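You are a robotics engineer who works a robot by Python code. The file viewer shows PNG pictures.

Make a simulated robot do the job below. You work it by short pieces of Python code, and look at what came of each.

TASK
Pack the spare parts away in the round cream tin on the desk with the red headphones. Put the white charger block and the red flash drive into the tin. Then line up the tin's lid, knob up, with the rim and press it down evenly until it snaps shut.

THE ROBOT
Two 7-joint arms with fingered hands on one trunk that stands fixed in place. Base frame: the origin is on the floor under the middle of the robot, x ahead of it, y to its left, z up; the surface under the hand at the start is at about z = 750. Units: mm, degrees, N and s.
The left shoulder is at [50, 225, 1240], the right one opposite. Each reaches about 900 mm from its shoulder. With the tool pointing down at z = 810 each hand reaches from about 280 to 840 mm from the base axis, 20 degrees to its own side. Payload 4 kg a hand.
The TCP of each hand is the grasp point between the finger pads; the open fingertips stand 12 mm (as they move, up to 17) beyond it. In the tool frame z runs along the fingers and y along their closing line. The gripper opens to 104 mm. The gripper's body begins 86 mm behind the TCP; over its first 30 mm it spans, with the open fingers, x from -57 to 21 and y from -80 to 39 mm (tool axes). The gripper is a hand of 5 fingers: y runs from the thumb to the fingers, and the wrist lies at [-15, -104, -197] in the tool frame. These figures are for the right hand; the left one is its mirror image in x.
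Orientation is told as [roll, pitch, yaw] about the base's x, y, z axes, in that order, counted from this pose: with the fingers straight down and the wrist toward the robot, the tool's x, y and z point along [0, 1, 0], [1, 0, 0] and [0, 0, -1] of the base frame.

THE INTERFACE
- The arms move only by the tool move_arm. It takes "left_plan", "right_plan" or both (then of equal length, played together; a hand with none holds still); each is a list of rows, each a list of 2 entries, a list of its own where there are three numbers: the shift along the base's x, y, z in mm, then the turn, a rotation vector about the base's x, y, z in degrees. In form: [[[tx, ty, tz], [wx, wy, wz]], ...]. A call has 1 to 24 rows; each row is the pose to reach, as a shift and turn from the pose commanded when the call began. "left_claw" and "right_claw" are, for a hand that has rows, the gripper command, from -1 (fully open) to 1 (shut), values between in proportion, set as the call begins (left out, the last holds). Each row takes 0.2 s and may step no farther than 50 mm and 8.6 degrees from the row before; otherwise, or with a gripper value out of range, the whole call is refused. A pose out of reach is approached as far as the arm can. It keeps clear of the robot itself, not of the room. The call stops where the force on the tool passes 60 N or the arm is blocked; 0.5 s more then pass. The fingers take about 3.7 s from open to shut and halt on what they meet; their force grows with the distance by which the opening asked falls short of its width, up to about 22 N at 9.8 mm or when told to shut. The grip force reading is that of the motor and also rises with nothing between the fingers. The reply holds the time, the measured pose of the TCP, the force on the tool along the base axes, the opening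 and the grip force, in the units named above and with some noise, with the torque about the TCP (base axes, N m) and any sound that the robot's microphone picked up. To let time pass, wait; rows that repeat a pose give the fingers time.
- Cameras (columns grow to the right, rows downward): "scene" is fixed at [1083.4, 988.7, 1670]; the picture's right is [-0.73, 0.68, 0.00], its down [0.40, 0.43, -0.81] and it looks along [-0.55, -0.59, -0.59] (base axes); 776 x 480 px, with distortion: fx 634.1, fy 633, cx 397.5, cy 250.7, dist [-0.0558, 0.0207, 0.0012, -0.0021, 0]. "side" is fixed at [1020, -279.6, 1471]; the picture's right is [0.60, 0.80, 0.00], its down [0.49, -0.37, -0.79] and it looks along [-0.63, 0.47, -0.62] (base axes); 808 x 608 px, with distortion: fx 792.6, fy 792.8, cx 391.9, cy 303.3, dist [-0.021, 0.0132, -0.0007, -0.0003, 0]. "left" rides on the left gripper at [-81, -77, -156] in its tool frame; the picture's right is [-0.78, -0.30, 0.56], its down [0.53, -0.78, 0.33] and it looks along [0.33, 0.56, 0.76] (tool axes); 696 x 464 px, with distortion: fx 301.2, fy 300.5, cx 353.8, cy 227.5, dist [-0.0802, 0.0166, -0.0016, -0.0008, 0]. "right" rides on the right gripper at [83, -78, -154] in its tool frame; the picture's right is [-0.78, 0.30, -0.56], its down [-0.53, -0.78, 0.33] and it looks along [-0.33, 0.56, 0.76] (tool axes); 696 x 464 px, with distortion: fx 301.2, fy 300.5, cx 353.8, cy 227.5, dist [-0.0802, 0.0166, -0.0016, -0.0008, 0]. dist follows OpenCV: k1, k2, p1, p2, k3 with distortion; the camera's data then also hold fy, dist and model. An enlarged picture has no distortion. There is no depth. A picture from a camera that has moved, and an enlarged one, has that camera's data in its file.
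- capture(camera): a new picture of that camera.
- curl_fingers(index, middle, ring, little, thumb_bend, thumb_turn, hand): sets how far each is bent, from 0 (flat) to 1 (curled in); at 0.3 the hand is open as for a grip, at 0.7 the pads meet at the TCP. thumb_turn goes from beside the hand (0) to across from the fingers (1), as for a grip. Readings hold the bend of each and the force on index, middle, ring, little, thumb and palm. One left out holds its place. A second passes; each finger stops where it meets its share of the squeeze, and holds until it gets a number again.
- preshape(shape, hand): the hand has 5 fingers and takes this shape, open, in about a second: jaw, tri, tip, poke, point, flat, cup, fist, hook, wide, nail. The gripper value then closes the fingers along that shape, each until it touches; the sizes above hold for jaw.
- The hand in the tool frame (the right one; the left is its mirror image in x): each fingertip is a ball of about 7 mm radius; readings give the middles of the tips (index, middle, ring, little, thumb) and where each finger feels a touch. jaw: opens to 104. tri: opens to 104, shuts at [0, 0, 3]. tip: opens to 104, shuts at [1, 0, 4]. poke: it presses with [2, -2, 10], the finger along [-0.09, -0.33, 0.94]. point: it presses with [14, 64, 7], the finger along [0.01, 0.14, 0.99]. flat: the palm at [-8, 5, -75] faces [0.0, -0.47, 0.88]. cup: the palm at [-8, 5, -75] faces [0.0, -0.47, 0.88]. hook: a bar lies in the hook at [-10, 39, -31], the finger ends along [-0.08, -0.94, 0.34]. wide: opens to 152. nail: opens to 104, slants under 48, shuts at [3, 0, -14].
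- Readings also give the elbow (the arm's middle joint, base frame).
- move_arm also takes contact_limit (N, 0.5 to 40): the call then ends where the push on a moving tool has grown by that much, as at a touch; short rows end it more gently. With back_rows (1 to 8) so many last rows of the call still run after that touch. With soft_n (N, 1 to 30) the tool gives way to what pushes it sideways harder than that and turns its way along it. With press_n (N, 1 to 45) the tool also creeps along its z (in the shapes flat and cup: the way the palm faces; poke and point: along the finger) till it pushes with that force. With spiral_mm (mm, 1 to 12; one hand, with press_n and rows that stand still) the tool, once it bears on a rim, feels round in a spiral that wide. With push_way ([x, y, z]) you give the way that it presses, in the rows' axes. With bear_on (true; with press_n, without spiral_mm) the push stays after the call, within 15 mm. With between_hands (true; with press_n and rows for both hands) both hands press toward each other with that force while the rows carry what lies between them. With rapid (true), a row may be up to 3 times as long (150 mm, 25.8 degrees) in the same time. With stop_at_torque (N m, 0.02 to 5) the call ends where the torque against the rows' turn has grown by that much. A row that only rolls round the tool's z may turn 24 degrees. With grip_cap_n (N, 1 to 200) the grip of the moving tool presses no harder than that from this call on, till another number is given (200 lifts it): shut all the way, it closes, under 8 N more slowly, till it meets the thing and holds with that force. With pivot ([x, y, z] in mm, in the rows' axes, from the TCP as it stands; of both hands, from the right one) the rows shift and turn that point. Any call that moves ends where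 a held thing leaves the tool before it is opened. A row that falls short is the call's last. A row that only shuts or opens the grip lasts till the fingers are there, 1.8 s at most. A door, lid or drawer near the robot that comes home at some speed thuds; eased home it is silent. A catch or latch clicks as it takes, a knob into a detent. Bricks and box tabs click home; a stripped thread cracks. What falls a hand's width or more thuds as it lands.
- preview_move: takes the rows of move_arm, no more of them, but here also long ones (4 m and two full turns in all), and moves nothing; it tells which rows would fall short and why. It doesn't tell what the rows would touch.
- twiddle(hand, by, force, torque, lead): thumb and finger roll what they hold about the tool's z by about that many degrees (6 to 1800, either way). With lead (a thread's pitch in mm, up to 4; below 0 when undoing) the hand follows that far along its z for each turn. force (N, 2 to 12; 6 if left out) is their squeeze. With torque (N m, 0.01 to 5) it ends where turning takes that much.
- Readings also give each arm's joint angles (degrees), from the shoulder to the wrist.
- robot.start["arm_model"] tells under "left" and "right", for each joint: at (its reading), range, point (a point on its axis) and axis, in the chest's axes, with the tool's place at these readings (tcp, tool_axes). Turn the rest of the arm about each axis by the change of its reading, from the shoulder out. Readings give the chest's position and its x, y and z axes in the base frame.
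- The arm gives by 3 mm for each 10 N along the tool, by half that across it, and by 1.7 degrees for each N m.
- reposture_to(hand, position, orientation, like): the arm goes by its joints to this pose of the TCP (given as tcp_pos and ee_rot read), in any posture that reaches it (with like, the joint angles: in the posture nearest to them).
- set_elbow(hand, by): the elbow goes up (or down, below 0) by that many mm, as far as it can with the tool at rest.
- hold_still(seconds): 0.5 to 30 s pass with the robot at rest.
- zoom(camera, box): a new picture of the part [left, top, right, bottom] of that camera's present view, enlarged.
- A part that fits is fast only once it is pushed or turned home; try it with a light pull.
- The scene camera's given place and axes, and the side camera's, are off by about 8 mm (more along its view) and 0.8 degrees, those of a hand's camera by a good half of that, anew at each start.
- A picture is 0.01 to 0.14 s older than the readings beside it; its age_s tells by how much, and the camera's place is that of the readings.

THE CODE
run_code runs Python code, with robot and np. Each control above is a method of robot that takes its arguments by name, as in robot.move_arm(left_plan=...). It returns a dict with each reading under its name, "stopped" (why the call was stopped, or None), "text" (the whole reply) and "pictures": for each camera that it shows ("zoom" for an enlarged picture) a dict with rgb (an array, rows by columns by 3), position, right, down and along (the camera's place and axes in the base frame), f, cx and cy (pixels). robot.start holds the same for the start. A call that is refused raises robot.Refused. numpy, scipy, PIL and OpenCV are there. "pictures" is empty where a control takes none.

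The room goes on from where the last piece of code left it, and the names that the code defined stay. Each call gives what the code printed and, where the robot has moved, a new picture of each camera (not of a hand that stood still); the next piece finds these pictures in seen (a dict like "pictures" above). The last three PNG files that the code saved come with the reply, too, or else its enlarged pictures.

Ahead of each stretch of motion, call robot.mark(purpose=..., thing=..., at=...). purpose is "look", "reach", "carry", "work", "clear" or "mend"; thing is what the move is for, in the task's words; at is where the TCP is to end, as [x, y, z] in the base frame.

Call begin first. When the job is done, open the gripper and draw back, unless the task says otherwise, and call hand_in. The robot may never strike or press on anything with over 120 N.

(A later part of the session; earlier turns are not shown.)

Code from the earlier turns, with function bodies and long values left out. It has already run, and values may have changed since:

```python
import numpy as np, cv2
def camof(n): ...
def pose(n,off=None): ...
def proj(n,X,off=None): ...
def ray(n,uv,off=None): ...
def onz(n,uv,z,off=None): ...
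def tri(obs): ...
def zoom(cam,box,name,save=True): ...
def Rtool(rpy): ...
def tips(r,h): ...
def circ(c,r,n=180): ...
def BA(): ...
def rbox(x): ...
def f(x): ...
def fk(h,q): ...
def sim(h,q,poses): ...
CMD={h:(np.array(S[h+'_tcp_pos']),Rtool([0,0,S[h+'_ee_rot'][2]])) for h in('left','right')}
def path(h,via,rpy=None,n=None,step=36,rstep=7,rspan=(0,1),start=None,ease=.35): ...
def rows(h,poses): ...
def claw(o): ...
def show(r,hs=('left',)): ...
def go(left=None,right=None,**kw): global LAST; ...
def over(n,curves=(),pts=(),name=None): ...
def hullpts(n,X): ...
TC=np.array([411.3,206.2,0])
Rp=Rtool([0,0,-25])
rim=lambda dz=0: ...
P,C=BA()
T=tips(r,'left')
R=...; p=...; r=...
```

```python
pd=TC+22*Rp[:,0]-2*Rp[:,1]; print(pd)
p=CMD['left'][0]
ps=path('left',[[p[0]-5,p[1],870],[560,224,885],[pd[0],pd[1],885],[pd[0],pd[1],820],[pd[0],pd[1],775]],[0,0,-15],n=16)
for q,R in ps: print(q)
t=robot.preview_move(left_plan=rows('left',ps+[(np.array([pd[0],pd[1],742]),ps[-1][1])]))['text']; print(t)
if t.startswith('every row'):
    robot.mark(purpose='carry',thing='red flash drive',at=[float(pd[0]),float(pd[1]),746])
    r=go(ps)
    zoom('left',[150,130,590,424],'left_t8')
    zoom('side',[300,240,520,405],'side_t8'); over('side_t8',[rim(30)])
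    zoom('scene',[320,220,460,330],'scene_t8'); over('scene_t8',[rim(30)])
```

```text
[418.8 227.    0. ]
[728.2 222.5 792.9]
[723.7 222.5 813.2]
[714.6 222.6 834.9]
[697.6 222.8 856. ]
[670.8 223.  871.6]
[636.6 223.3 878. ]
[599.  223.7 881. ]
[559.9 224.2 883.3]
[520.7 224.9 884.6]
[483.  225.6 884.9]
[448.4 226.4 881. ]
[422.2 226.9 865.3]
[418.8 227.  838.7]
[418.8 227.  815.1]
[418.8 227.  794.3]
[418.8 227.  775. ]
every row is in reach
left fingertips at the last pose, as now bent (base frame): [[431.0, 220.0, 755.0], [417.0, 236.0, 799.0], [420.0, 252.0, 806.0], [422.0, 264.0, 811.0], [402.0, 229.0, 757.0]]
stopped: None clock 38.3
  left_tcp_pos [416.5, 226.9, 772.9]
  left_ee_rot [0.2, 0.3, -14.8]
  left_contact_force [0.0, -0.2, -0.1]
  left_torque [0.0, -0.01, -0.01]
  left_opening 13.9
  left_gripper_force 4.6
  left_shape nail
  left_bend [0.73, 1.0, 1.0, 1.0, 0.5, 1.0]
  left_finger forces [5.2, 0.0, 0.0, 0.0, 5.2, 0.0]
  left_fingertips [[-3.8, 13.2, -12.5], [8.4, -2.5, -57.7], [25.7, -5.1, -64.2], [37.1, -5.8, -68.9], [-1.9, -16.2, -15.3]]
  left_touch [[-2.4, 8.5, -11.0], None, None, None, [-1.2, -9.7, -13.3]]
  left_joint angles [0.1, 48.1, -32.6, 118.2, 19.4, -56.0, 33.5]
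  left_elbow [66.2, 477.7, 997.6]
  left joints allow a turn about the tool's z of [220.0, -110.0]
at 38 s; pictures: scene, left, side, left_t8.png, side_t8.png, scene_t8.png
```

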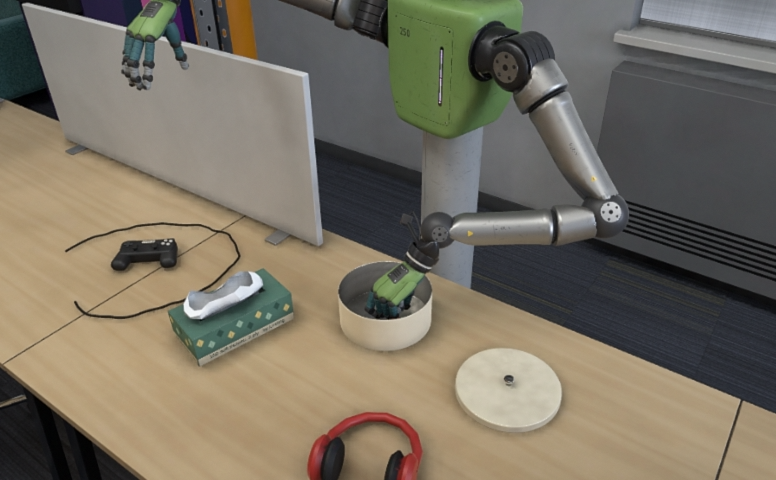

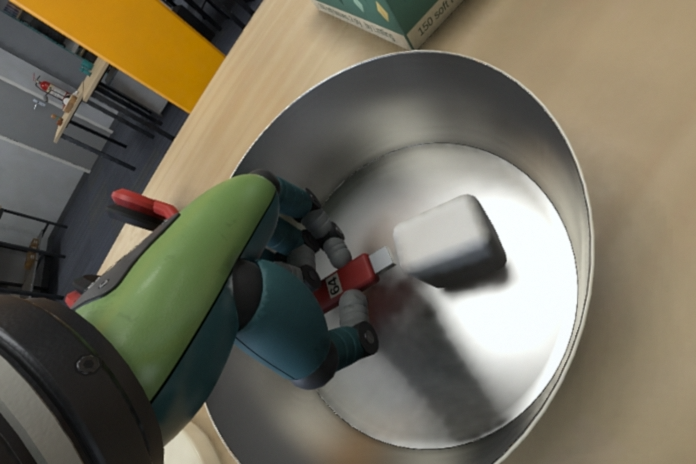

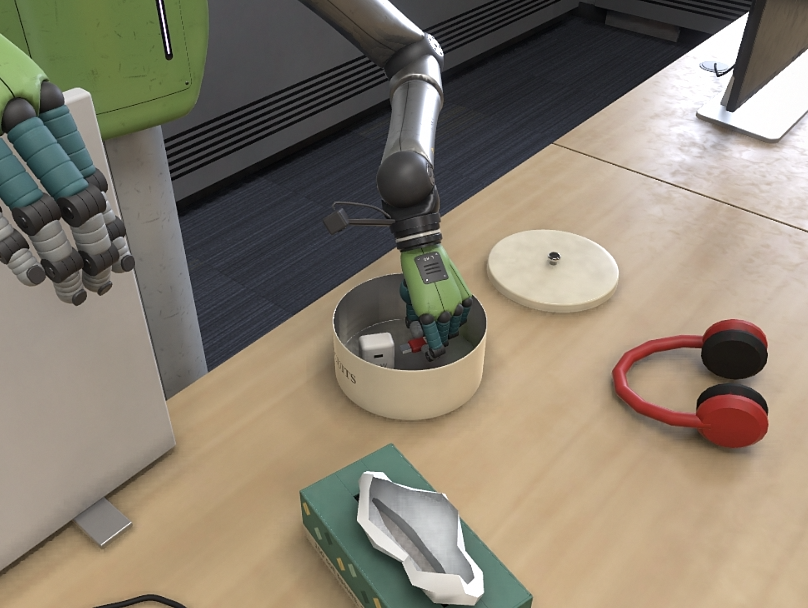

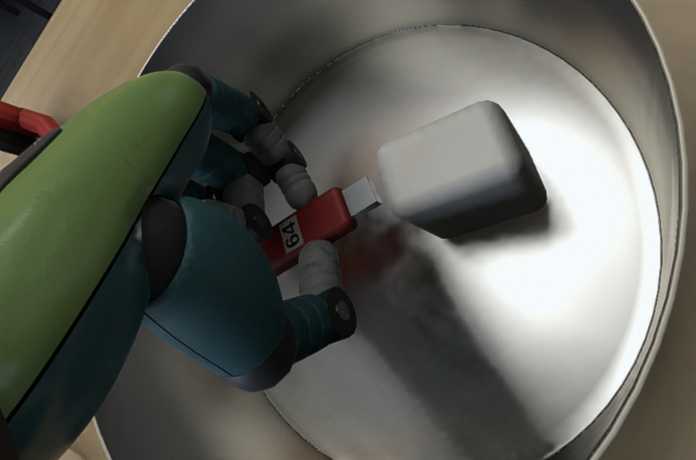

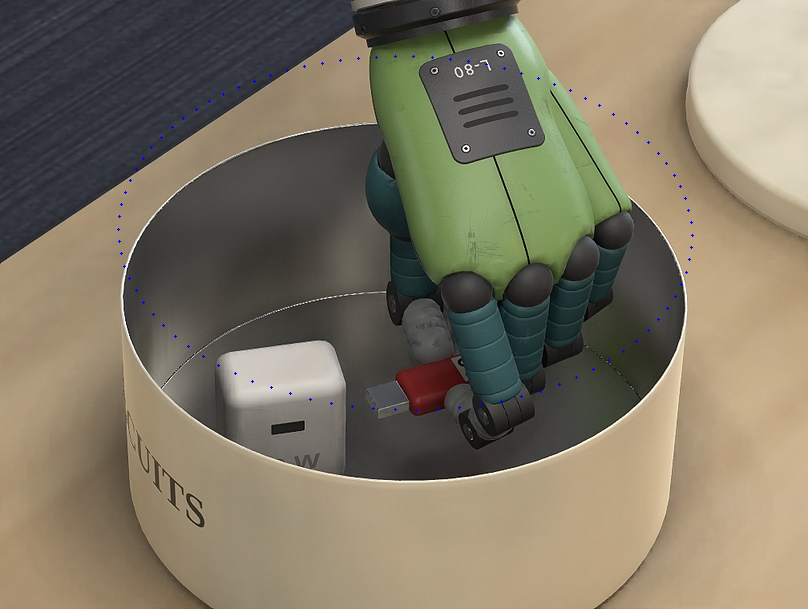

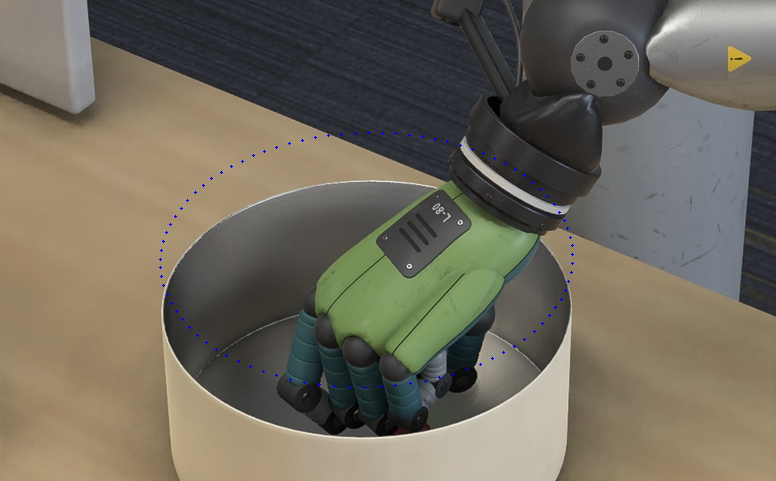

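```python
p,R=CMD['left']
r=go([(p+[0,0,-d],R) for d in (5,10,15,20,24,27,29,31,33,35)],contact_limit=2.5)
```

```text
stopped: stopped in row 8 (left hand): the force on the tool changed by as much as was asked; the commanded pose now lies on the row's line, as far along as the tool got clock 40.4
  left_tcp_pos [418.0, 226.4, 748.6]
  left_ee_rot [0.2, 0.2, -14.7]
  left_contact_force [-0.1, 0.7, 1.2]
  left_torque [-0.01, 0.0, -0.02]
  left_opening 14.0
  left_gripper_force 4.7
  left_shape nail
  left_bend [0.73, 1.0, 1.0, 1.0, 0.5, 1.0]
  left_finger forces [5.9, 0.1, 0.1, 0.1, 5.4, 0.1]
  left_fingertips [[-3.8, 13.2, -12.5], [8.4, -2.5, -57.7], [25.7, -5.1, -64.2], [37.1, -5.8, -68.9], [-1.9, -16.2, -15.3]]
  left_touch [[-1.8, 9.5, -11.5], None, None, None, [-1.8, -10.0, -14.1]]
  left_joint angles [-0.5, 46.2, -33.6, 114.3, 17.5, -52.7, 32.9]
  left_elbow [62.1, 469.6, 991.2]
  left joints allow a turn about the tool's z of [220.0, -120.0]
  stopped in row 8 (left hand) the force on the tool changed by as much as was asked; the commanded pose now lies on the row's line, as far along as the tool got
at 40 s; pictures: scene, left, side
```

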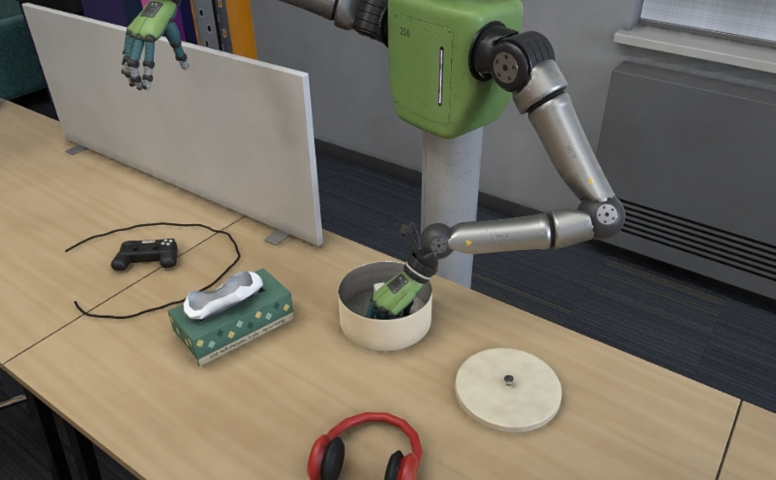

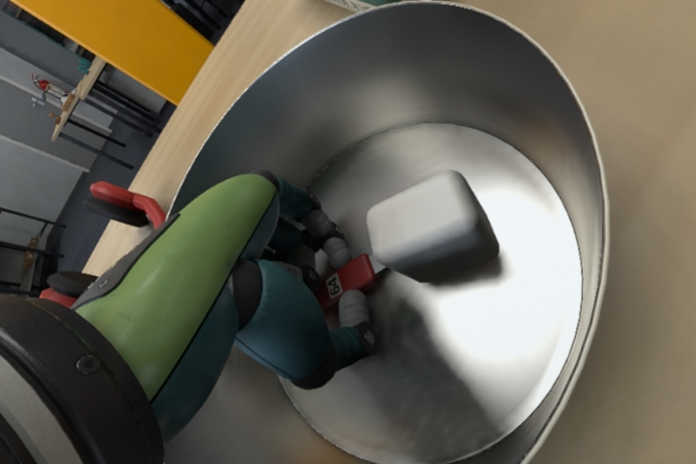

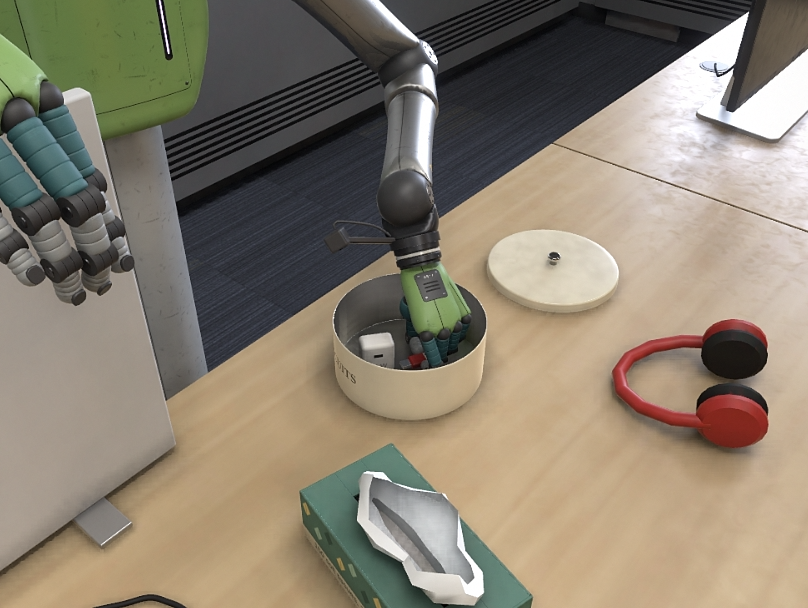

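```python
robot.mark(purpose='clear',thing='red flash drive',at=[418,226,749])
r=go([CMD['left']],left_claw=claw(29))
if r['left_opening']>24:
    p0=CMD['left'][0]
    ps=path('left',[[p0[0],p0[1],840],[p0[0],p0[1]+5,890],[385,450,890],[376.3,513.4,865],[376.3,513.4,835]],[0,0,-15],n=13)
    for p,R in ps: print(p)
    t=robot.preview_move(left_plan=rows('left',ps+[(np.array([376,513,780]),ps[-1][1])]))['text']; print(t)
    if t.startswith('every row'):
        robot.mark(purpose='reach',thing="tin's lid",at=[376,513,835])
        r=go(ps)
        if not r['stopped']:
            LAST=robot.preshape(shape='tri',hand='left'); show(LAST)
            zoom('left',[225,165,675,464],'left_l9'); over('left_l9',[circ(C['lidbot'][:3],C['lidbot'][3],90)],[P['knob']])
            zoom('side',[460,160,660,310],'side_l9'); over('side_l9',pts=list(tips(LAST,'left')))
            zoom('scene',[435,310,585,410],'scene_l9'); over('scene_l9',pts=list(tips(LAST,'left')))
```

```text
stopped: None clock 41.9
  left_tcp_pos [417.9, 226.4, 748.6]
  left_ee_rot [0.2, 0.2, -14.7]
  left_contact_force [0.0, 0.0, 0.6]
  left_mean force [-0.01, -0.28, 0.66]
  left_torque [0.01, -0.02, -0.02]
  left_opening 29.6
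  left_gripper_force 0.2
  left_shape nail
  left_bend [0.7, 0.93, 0.97, 0.97, 0.5, 1.0]
  left_finger forces [0.5, 0.0, 0.0, 0.1, 0.1, 0.0]
  left_fingertips [[-1.5, 23.2, -14.4], [8.7, -3.7, -46.9], [24.4, -5.6, -57.6], [36.7, -8.1, -62.7], [-2.0, -22.2, -15.3]]
  left_touch [[-5.2, 18.3, -5.6], None, None, None, None]
  left_joint angles [-0.5, 46.2, -33.6, 114.3, 17.5, -52.8, 32.9]
  left_elbow [62.1, 469.6, 991.2]
  left joints allow a turn about the tool's z of [220.0, -120.0]
[418.  226.4 771. ]
[418.  226.6 795.9]
[418.  227.1 825.5]
[418.  228.5 860.5]
[414.  257.  883.5]
[407.6 300.1 888.9]
[400.9 345.  890. ]
[394.3 388.5 889.3]
[388.4 428.3 887.1]
[383.3 462.8 882.6]
[379.5 490.4 873.4]
[377.  508.2 856.5]
[376.3 513.4 835. ]
every row is in reach
left fingertips at the last pose, as now bent (base frame): [[397.0, 506.0, 794.0], [374.0, 523.0, 827.0], [377.0, 539.0, 838.0], [378.0, 551.0, 843.0], [354.0, 517.0, 795.0]]
stopped: None clock 45.3
  left_tcp_pos [375.3, 514.4, 834.1]
  left_ee_rot [0.1, -0.1, -15.2]
  left_contact_force [-0.5, 0.2, 0.3]
  left_torque [0.02, 0.0, -0.01]
  left_opening 29.5
  left_gripper_force 0.1
  left_shape nail
  left_bend [0.7, 0.93, 0.95, 0.96, 0.5, 1.0]
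  left_finger forces [0.0, 0.1, 0.0, 0.0, 0.0, 0.0]
  left_fingertips [[-1.5, 23.2, -14.4], [8.7, -3.7, -46.9], [25.4, -6.8, -55.7], [36.2, -8.1, -61.7], [-2.0, -22.2, -15.3]]
  left_joint angles [-17.6, 103.3, -35.7, 103.4, 31.0, 3.8, 57.3]
  left_elbow [87.5, 567.4, 1300.6]
  left joints allow a turn about the tool's z of [80.0, -170.0]
stopped: None clock 46.2
  left_tcp_pos [375.4, 514.0, 834.2]
  left_ee_rot [0.1, -0.1, -15.2]
  left_contact_force [-0.5, 0.7, 0.0]
  left_torque [-0.01, 0.0, -0.01]
  left_opening 96.3
  left_gripper_force 0.0
  left_shape tri
  left_bend [0.33, 0.33, 0.95, 0.96, 0.34, 0.97]
  left_finger forces [0.1, 0.0, 0.1, 0.1, 0.0, 0.0]
  left_fingertips [[-8.9, 53.0, 3.7], [9.6, 54.5, 3.9], [25.4, -6.8, -55.7], [36.2, -8.1, -61.7], [-0.5, -57.7, 1.7]]
  left_joint angles [-17.5, 103.3, -35.8, 103.5, 31.1, 3.7, 57.3]
  left_elbow [87.5, 567.4, 1300.6]
at 46 s; pictures: scene, left, side, left_l9.png, side_l9.png, scene_l9.png
```

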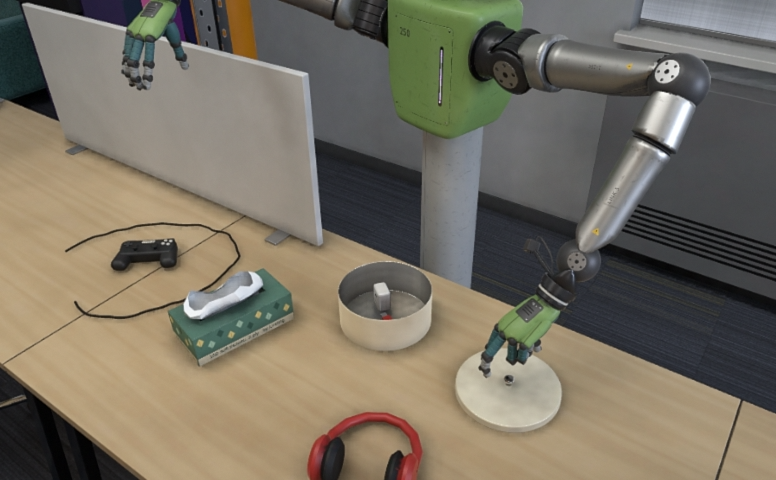

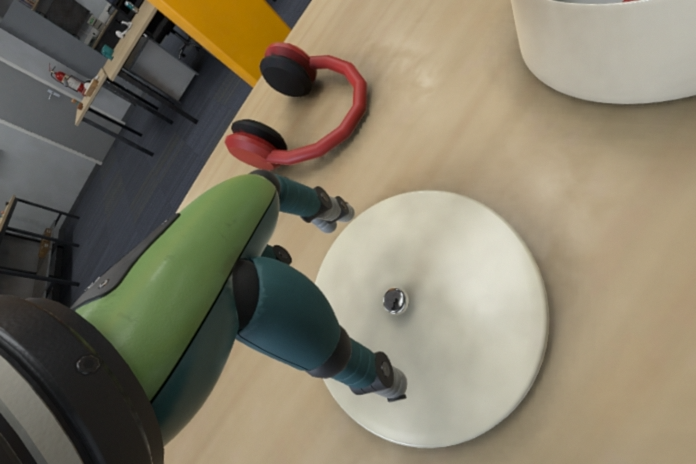

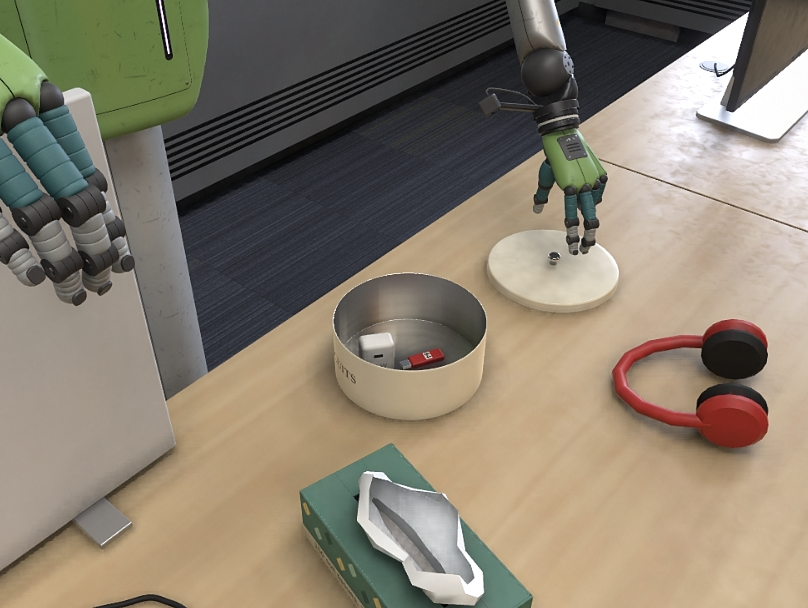

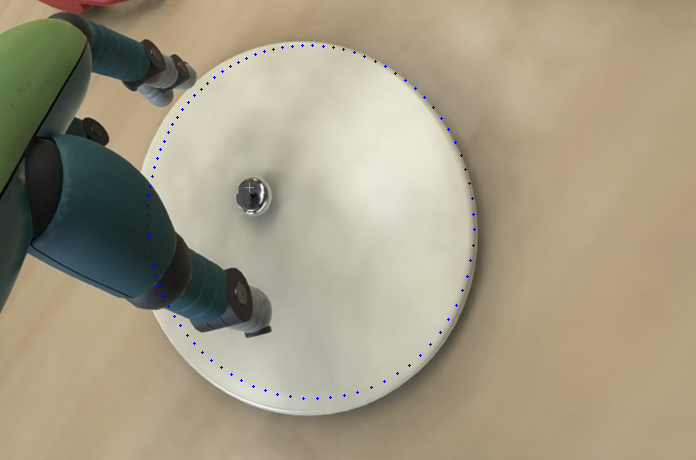

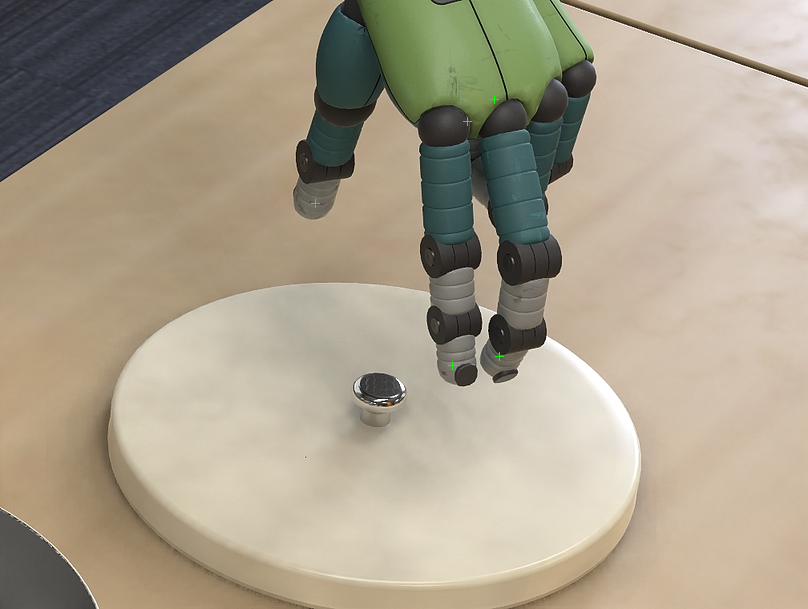

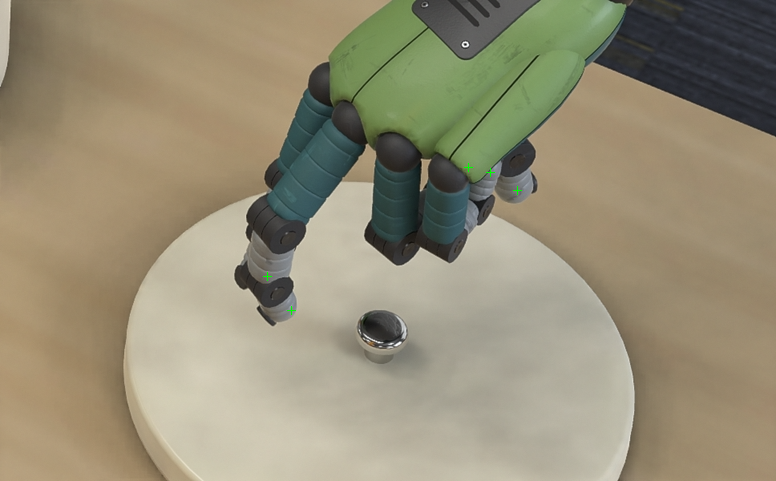

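```python
zoom('left',[355,273,435,327],'left_k9'); over('left_k9',pts=[P['knob']])
zoom('side',[515,190,615,275],'side_k9')
zoom('scene',[470,335,560,395],'scene_k9')
```

```text
at 46 s; pictures: left_k9.png, side_k9.png, scene_k9.png
```

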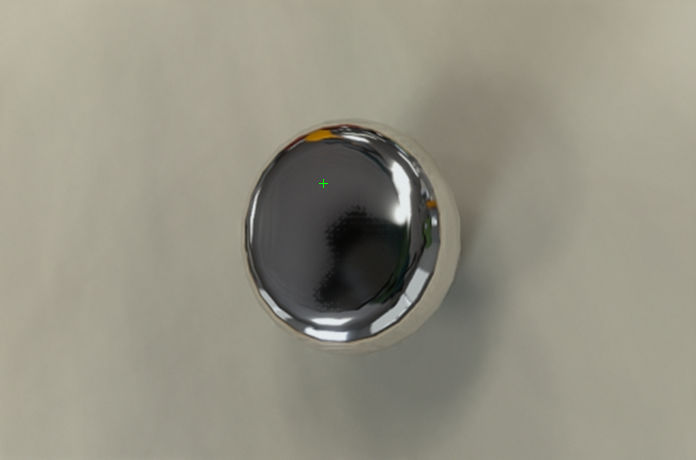

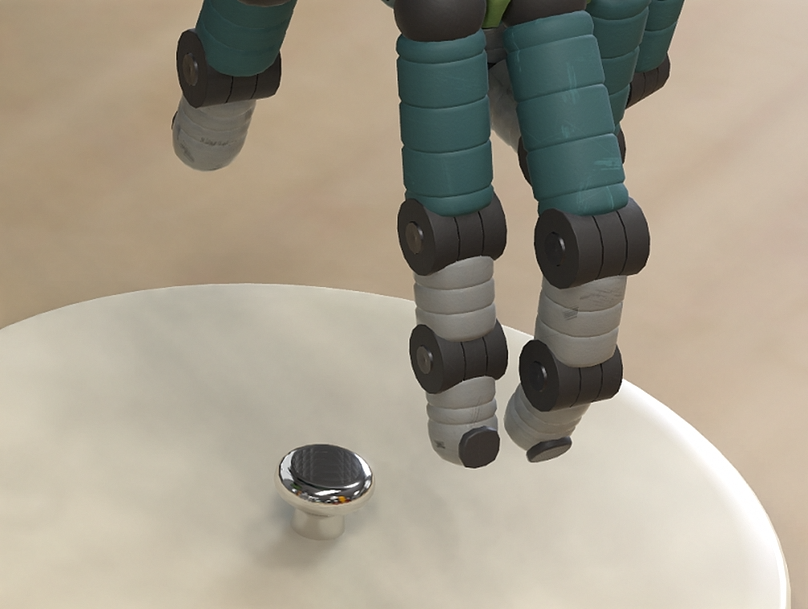

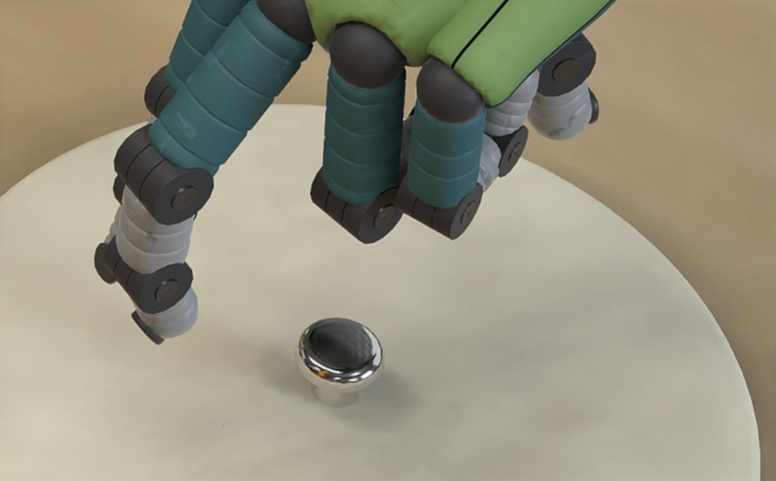

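```python
print('left cam',onz('left_k9',[(332,226)],785.7),onz('left_k9',[(353,235)],781.9))
print('knob',tri({'side_k9':(327,466),'scene_k9':(339,344)}))
print('thumb',tri({'side_k9':(207,138),'scene_k9':(560,111)}),'middle',tri({'side_k9':(538,421),'scene_k9':(168,308)}))
print(tips(LAST,'left'))
```

```text
left cam [[372.8 515.1 785.7]] [[372.5 515.1 781.9]]
knob (array([376.6, 513.3, 786. ]), [0.1, 0.1])
thumb (array([319.9, 527.1, 834. ]), [0.1, 0.1]) middle (array([433.5, 505.1, 832.2]), [0.3, 0.3])
[[424.2 491.5 830.6]
 [430.5 509.  830.4]
 [375.4 540.2 889.9]
 [376.9 551.  895.9]
 [319.6 528.6 832.4]]
at 46 s; pictures: none, as the robot has not moved
```

```python
robot.mark(purpose='reach',thing="tin's lid",at=[374,515.5,783])
r=go(path('left',[[374.5,515,810],[374.5,515,784.5]],n=8),left_claw=claw(36),grip_cap_n=14)
T=tips(r,'left'); print(T)
zoom('left',[290,215,440,335],'left_k10'); over('left_k10',pts=list(T))
zoom('side',[515,215,595,285],'side_k10')
zoom('scene',[470,350,550,400],'scene_k10')
```

```text
stopped: None clock 48.4
  left_tcp_pos [373.9, 514.8, 784.2]
  left_ee_rot [0.1, -0.1, -15.2]
  left_contact_force [0.9, 0.2, 0.2]
  left_torque [-0.01, -0.01, 0.0]
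  left_opening 35.7
  left_gripper_force 0.0
  left_shape tri
  left_bend [0.57, 0.57, 0.95, 0.96, 0.56, 1.0]
  left_finger forces [0.1, 0.0, 0.0, 0.0, 0.1, 0.1]
  left_fingertips [[-8.5, 24.3, 4.3], [9.6, 23.3, 3.3], [25.1, -7.2, -56.0], [36.9, -8.3, -61.5], [0.0, -23.3, 1.9]]
  left_joint angles [-42.2, 95.9, -11.9, 97.6, 25.8, 2.8, 57.6]
  left_elbow [86.0, 575.4, 1248.7]
  left joints allow a turn about the tool's z of [30.0, -170.0]
[[395.1 500.2 779.9]
 [398.9 518.  781. ]
 [373.4 540.8 840.2]
 [375.4 552.5 845.7]
 [351.4 520.9 782.3]]
at 48 s; pictures: scene, left, side, left_k10.png, side_k10.png, scene_k10.png
```

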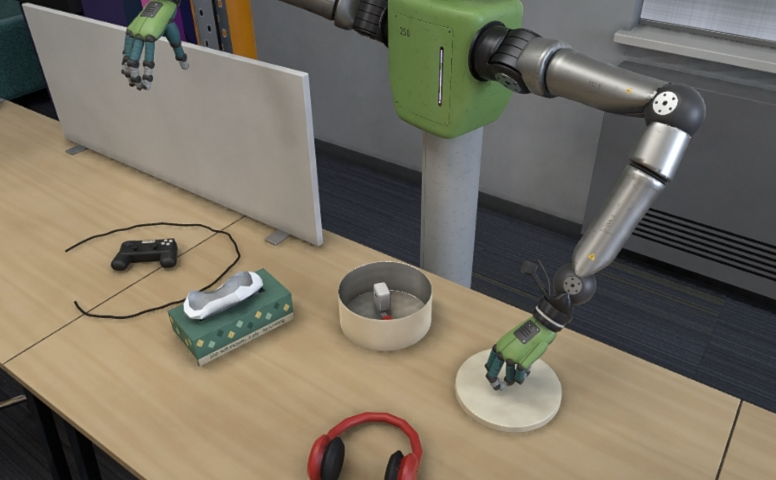

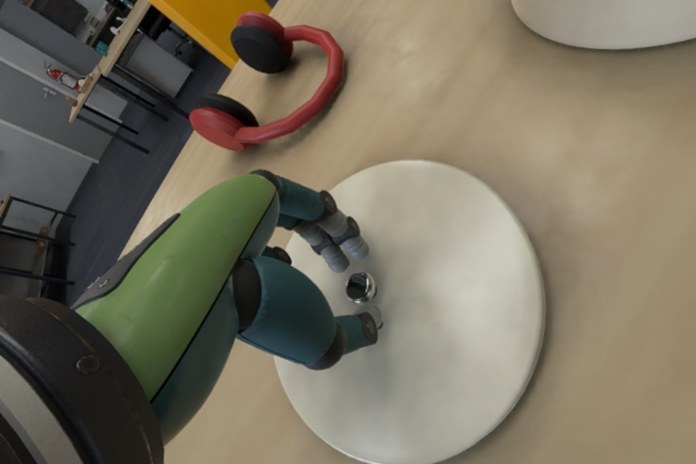

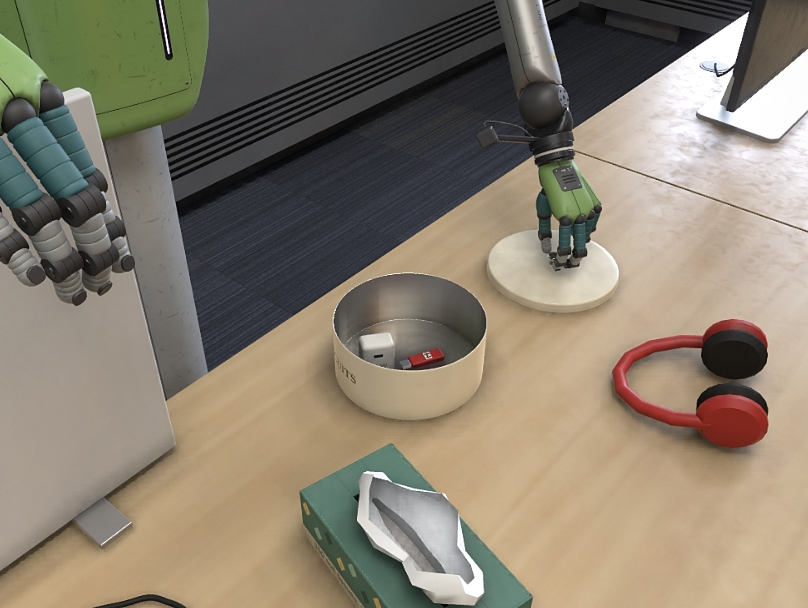

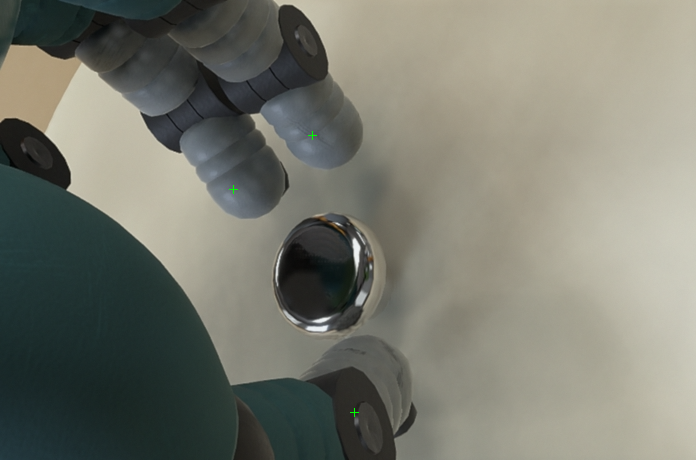

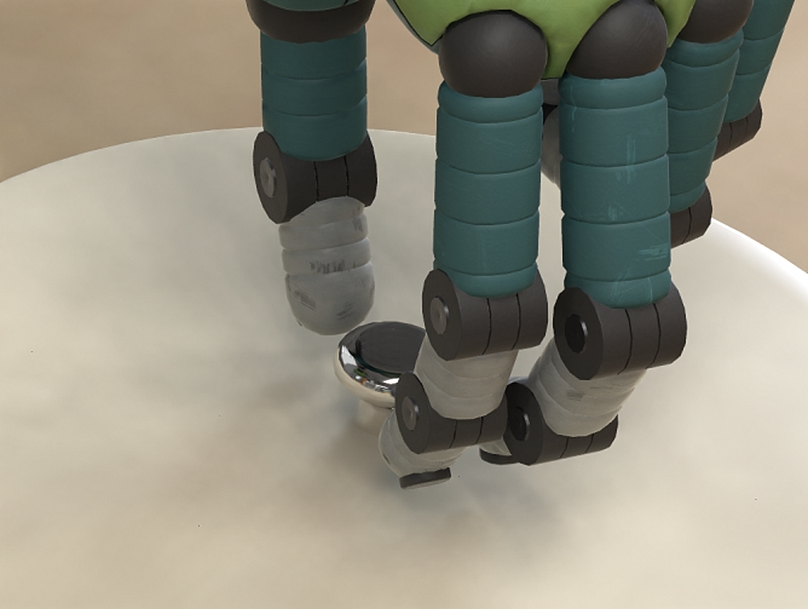

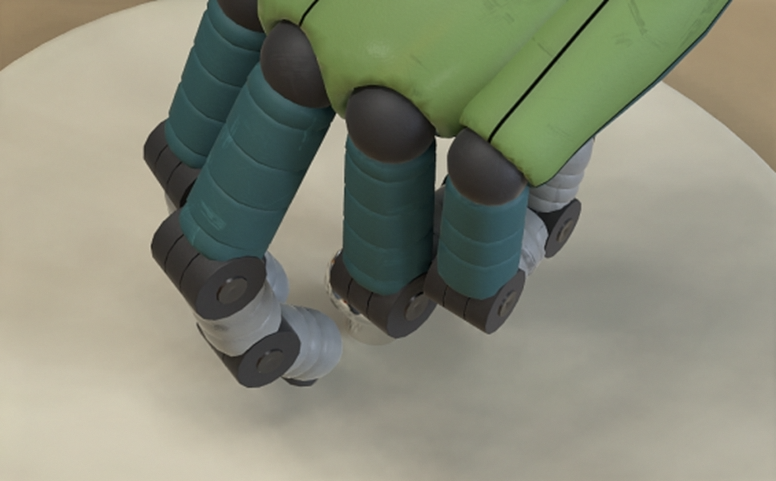

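```python
def totool(X,r=None):
    r=r or LAST; return (np.array(X)-r['left_tcp_pos'])@Rtool(r['left_ee_rot'])
for z in (779,780.5,782): print(z,totool(onz('left_k10',[(330,275)],z)))
print('middle tip',tri({'side_k10':(512,412),'scene_k10':(308,348)}))
print('middle DIP',tri({'side_k10':(562,418),'scene_k10':(250,340)}))
print('index',onz('side_k10',[(420,438)],781),'thumb',onz('side_k10',[(331,292)],782.5))
```

```text
779 [[-2.3 -0.1  5.2]]
780.5 [[-3.  -0.8  3.7]]
782 [[-3.8 -1.5  2.2]]
middle tip (array([400.8, 516.4, 784.5]), [0.3, 0.3])
middle DIP (array([414.4, 512.2, 793. ]), [0.0, 0.0])
index [[393.1 502.2 781. ]] thumb [[353.9 520.6 782.5]]
at 48 s; pictures: none, as the robot has not moved
```

```python
p,R=CMD['left']
r=go([(p-1.3*R[:,0]+[0,0,-d],R) for d in (2,3.5,5,6,7,8,9)],contact_limit=2)
r=go([CMD['left']],left_claw=1,grip_cap_n=14)
zoom('left',[290,215,440,335],'left_k11')
zoom('side',[515,215,595,285],'side_k11')
```

```text
stopped: stopped in row 5 (left hand): the force on the tool changed by as much as was asked; the commanded pose now lies on the row's line, as far along as the tool got clock 49.8
  left_tcp_pos [375.5, 514.5, 781.2]
  left_ee_rot [0.1, -0.1, -15.2]
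  left_contact_force [0.5, 0.3, 0.4]
  left_torque [0.01, -0.03, -0.01]
  left_opening 36.9
  left_gripper_force 0.1
  left_shape tri
  left_bend [0.56, 0.56, 0.95, 0.96, 0.55, 1.0]
  left_finger forces [0.0, 0.4, 0.1, 0.1, 0.4, 0.1]
  left_fingertips [[-9.0, 24.4, 4.0], [9.5, 25.1, 3.6], [25.1, -7.2, -56.0], [36.9, -8.3, -61.5], [-0.2, -26.1, 2.8]]
  left_touch [None, [12.7, 22.8, 11.9], None, None, [-4.2, -29.2, 12.3]]
  left_joint angles [-47.9, 95.3, -6.2, 97.2, 25.2, 2.6, 57.7]
  left_elbow [88.1, 572.5, 1245.7]
  left joints allow a turn about the tool's z of [30.0, -180.0]
  stopped in row 5 (left hand) the force on the tool changed by as much as was asked; the commanded pose now lies on the row's line, as far along as the tool got
stopped: None clock 52.1
  left_tcp_pos [373.7, 513.0, 780.3]
  left_ee_rot [0.0, 0.0, -15.2]
  left_contact_force [-0.1, -0.3, -0.2]
  left_mean force [0.11, 0.01, 1.09]
  left_torque [-0.02, 0.03, 0.01]
  left_opening 12.9
  left_gripper_force 13.9
  left_shape tri
  left_bend [0.7, 0.66, 0.98, 0.99, 0.63, 1.0]
  left_finger forces [8.1, 5.9, 0.1, 0.1, 13.2, 0.0]
  left_fingertips [[-8.9, 7.3, 3.8], [9.1, 13.3, 3.4], [24.9, -7.5, -59.9], [36.1, -7.4, -65.5], [-0.3, -15.6, 1.9]]
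  left_touch [[-5.6, 6.9, 4.2], [7.4, 9.2, -0.4], None, None, [0.5, -12.8, 3.4]]
  left_joint angles [-47.2, 95.3, -7.0, 97.4, 25.2, 2.5, 57.7]
  left_elbow [84.6, 575.8, 1248.3]
  left joints allow a turn about the tool's z of [30.0, -180.0]
at 52 s; pictures: scene, left, side, left_k11.png, side_k11.png
```

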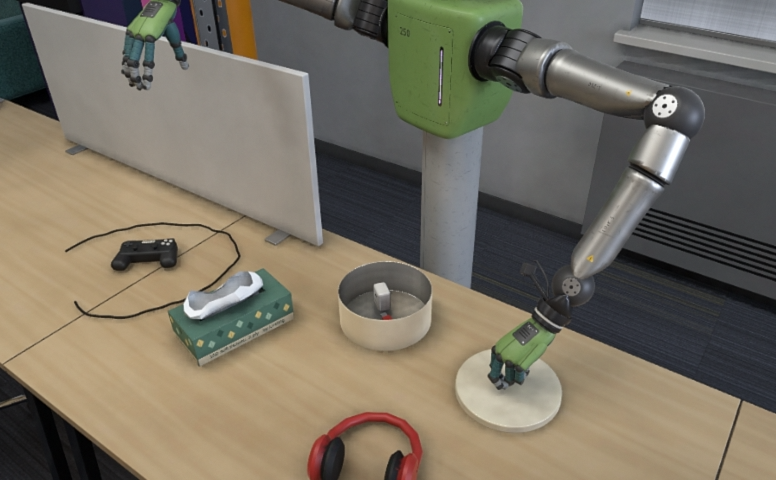

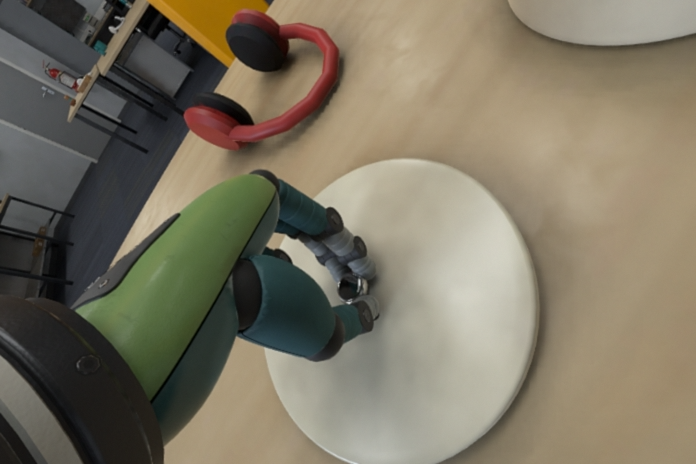

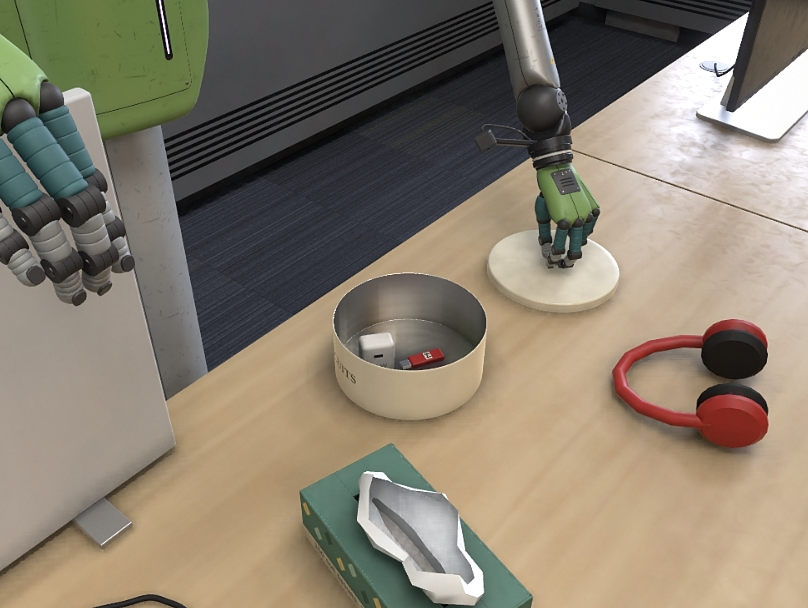

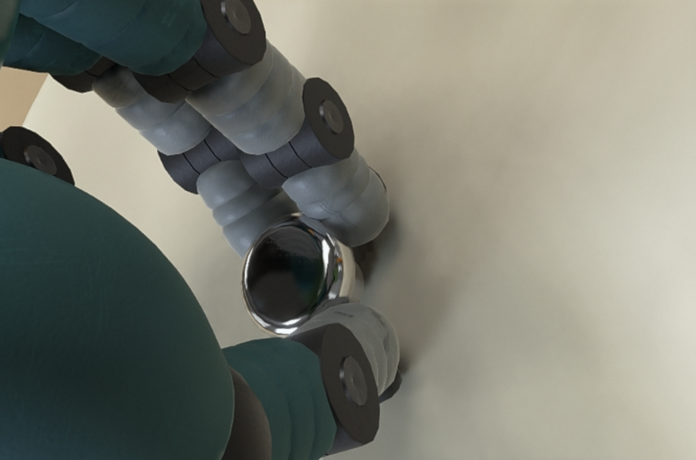

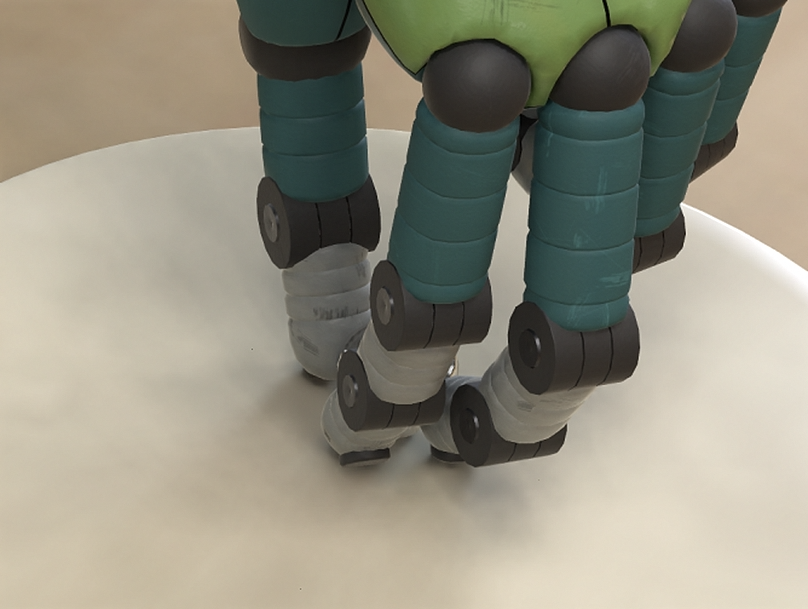

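```python
CMD['left']=(np.array([374.2,513.7,780.3]),Rtool([0,0,-15.2]))
robot.mark(purpose='carry',thing="tin's lid",at=[411,206,852])
p,R=CMD['left']
r=go([(p+[0,0,d],R) for d in (5,14,28,45)])
zoom('left',[230,140,696,464],'left_l12')
zoom('side',[475,185,640,305],'side_l12')
zoom('scene',[435,320,590,425],'scene_l12')
```

```text
stopped: None clock 53.4
  left_tcp_pos [373.4, 516.0, 826.5]
  left_ee_rot [0.1, -0.2, -15.1]
  left_contact_force [0.9, -0.4, -1.3]
  left_torque [0.01, 0.0, 0.04]
  left_opening 11.3
  left_gripper_force 13.9
  left_shape tri
  left_bend [0.7, 0.66, 1.0, 1.0, 0.63, 1.0]
  left_finger forces [6.3, 6.5, 0.0, 0.0, 12.2, 0.1]
  left_fingertips [[-9.6, 6.9, 3.2], [10.4, 12.6, 2.6], [25.5, -3.8, -65.9], [37.1, -6.0, -71.3], [-0.3, -15.6, 1.9]]
  left_touch [[-4.8, 5.7, 4.4], [8.3, 9.1, 2.4], None, None, [0.6, -12.3, 2.4]]
  left_joint angles [-17.8, 101.6, -35.7, 102.6, 30.2, 3.5, 56.9]
  left_elbow [85.9, 572.8, 1290.1]
  left joints allow a turn about the tool's z of [70.0, 0.0]
at 53 s; pictures: scene, left, side, left_l12.png, side_l12.png, scene_l12.png
```

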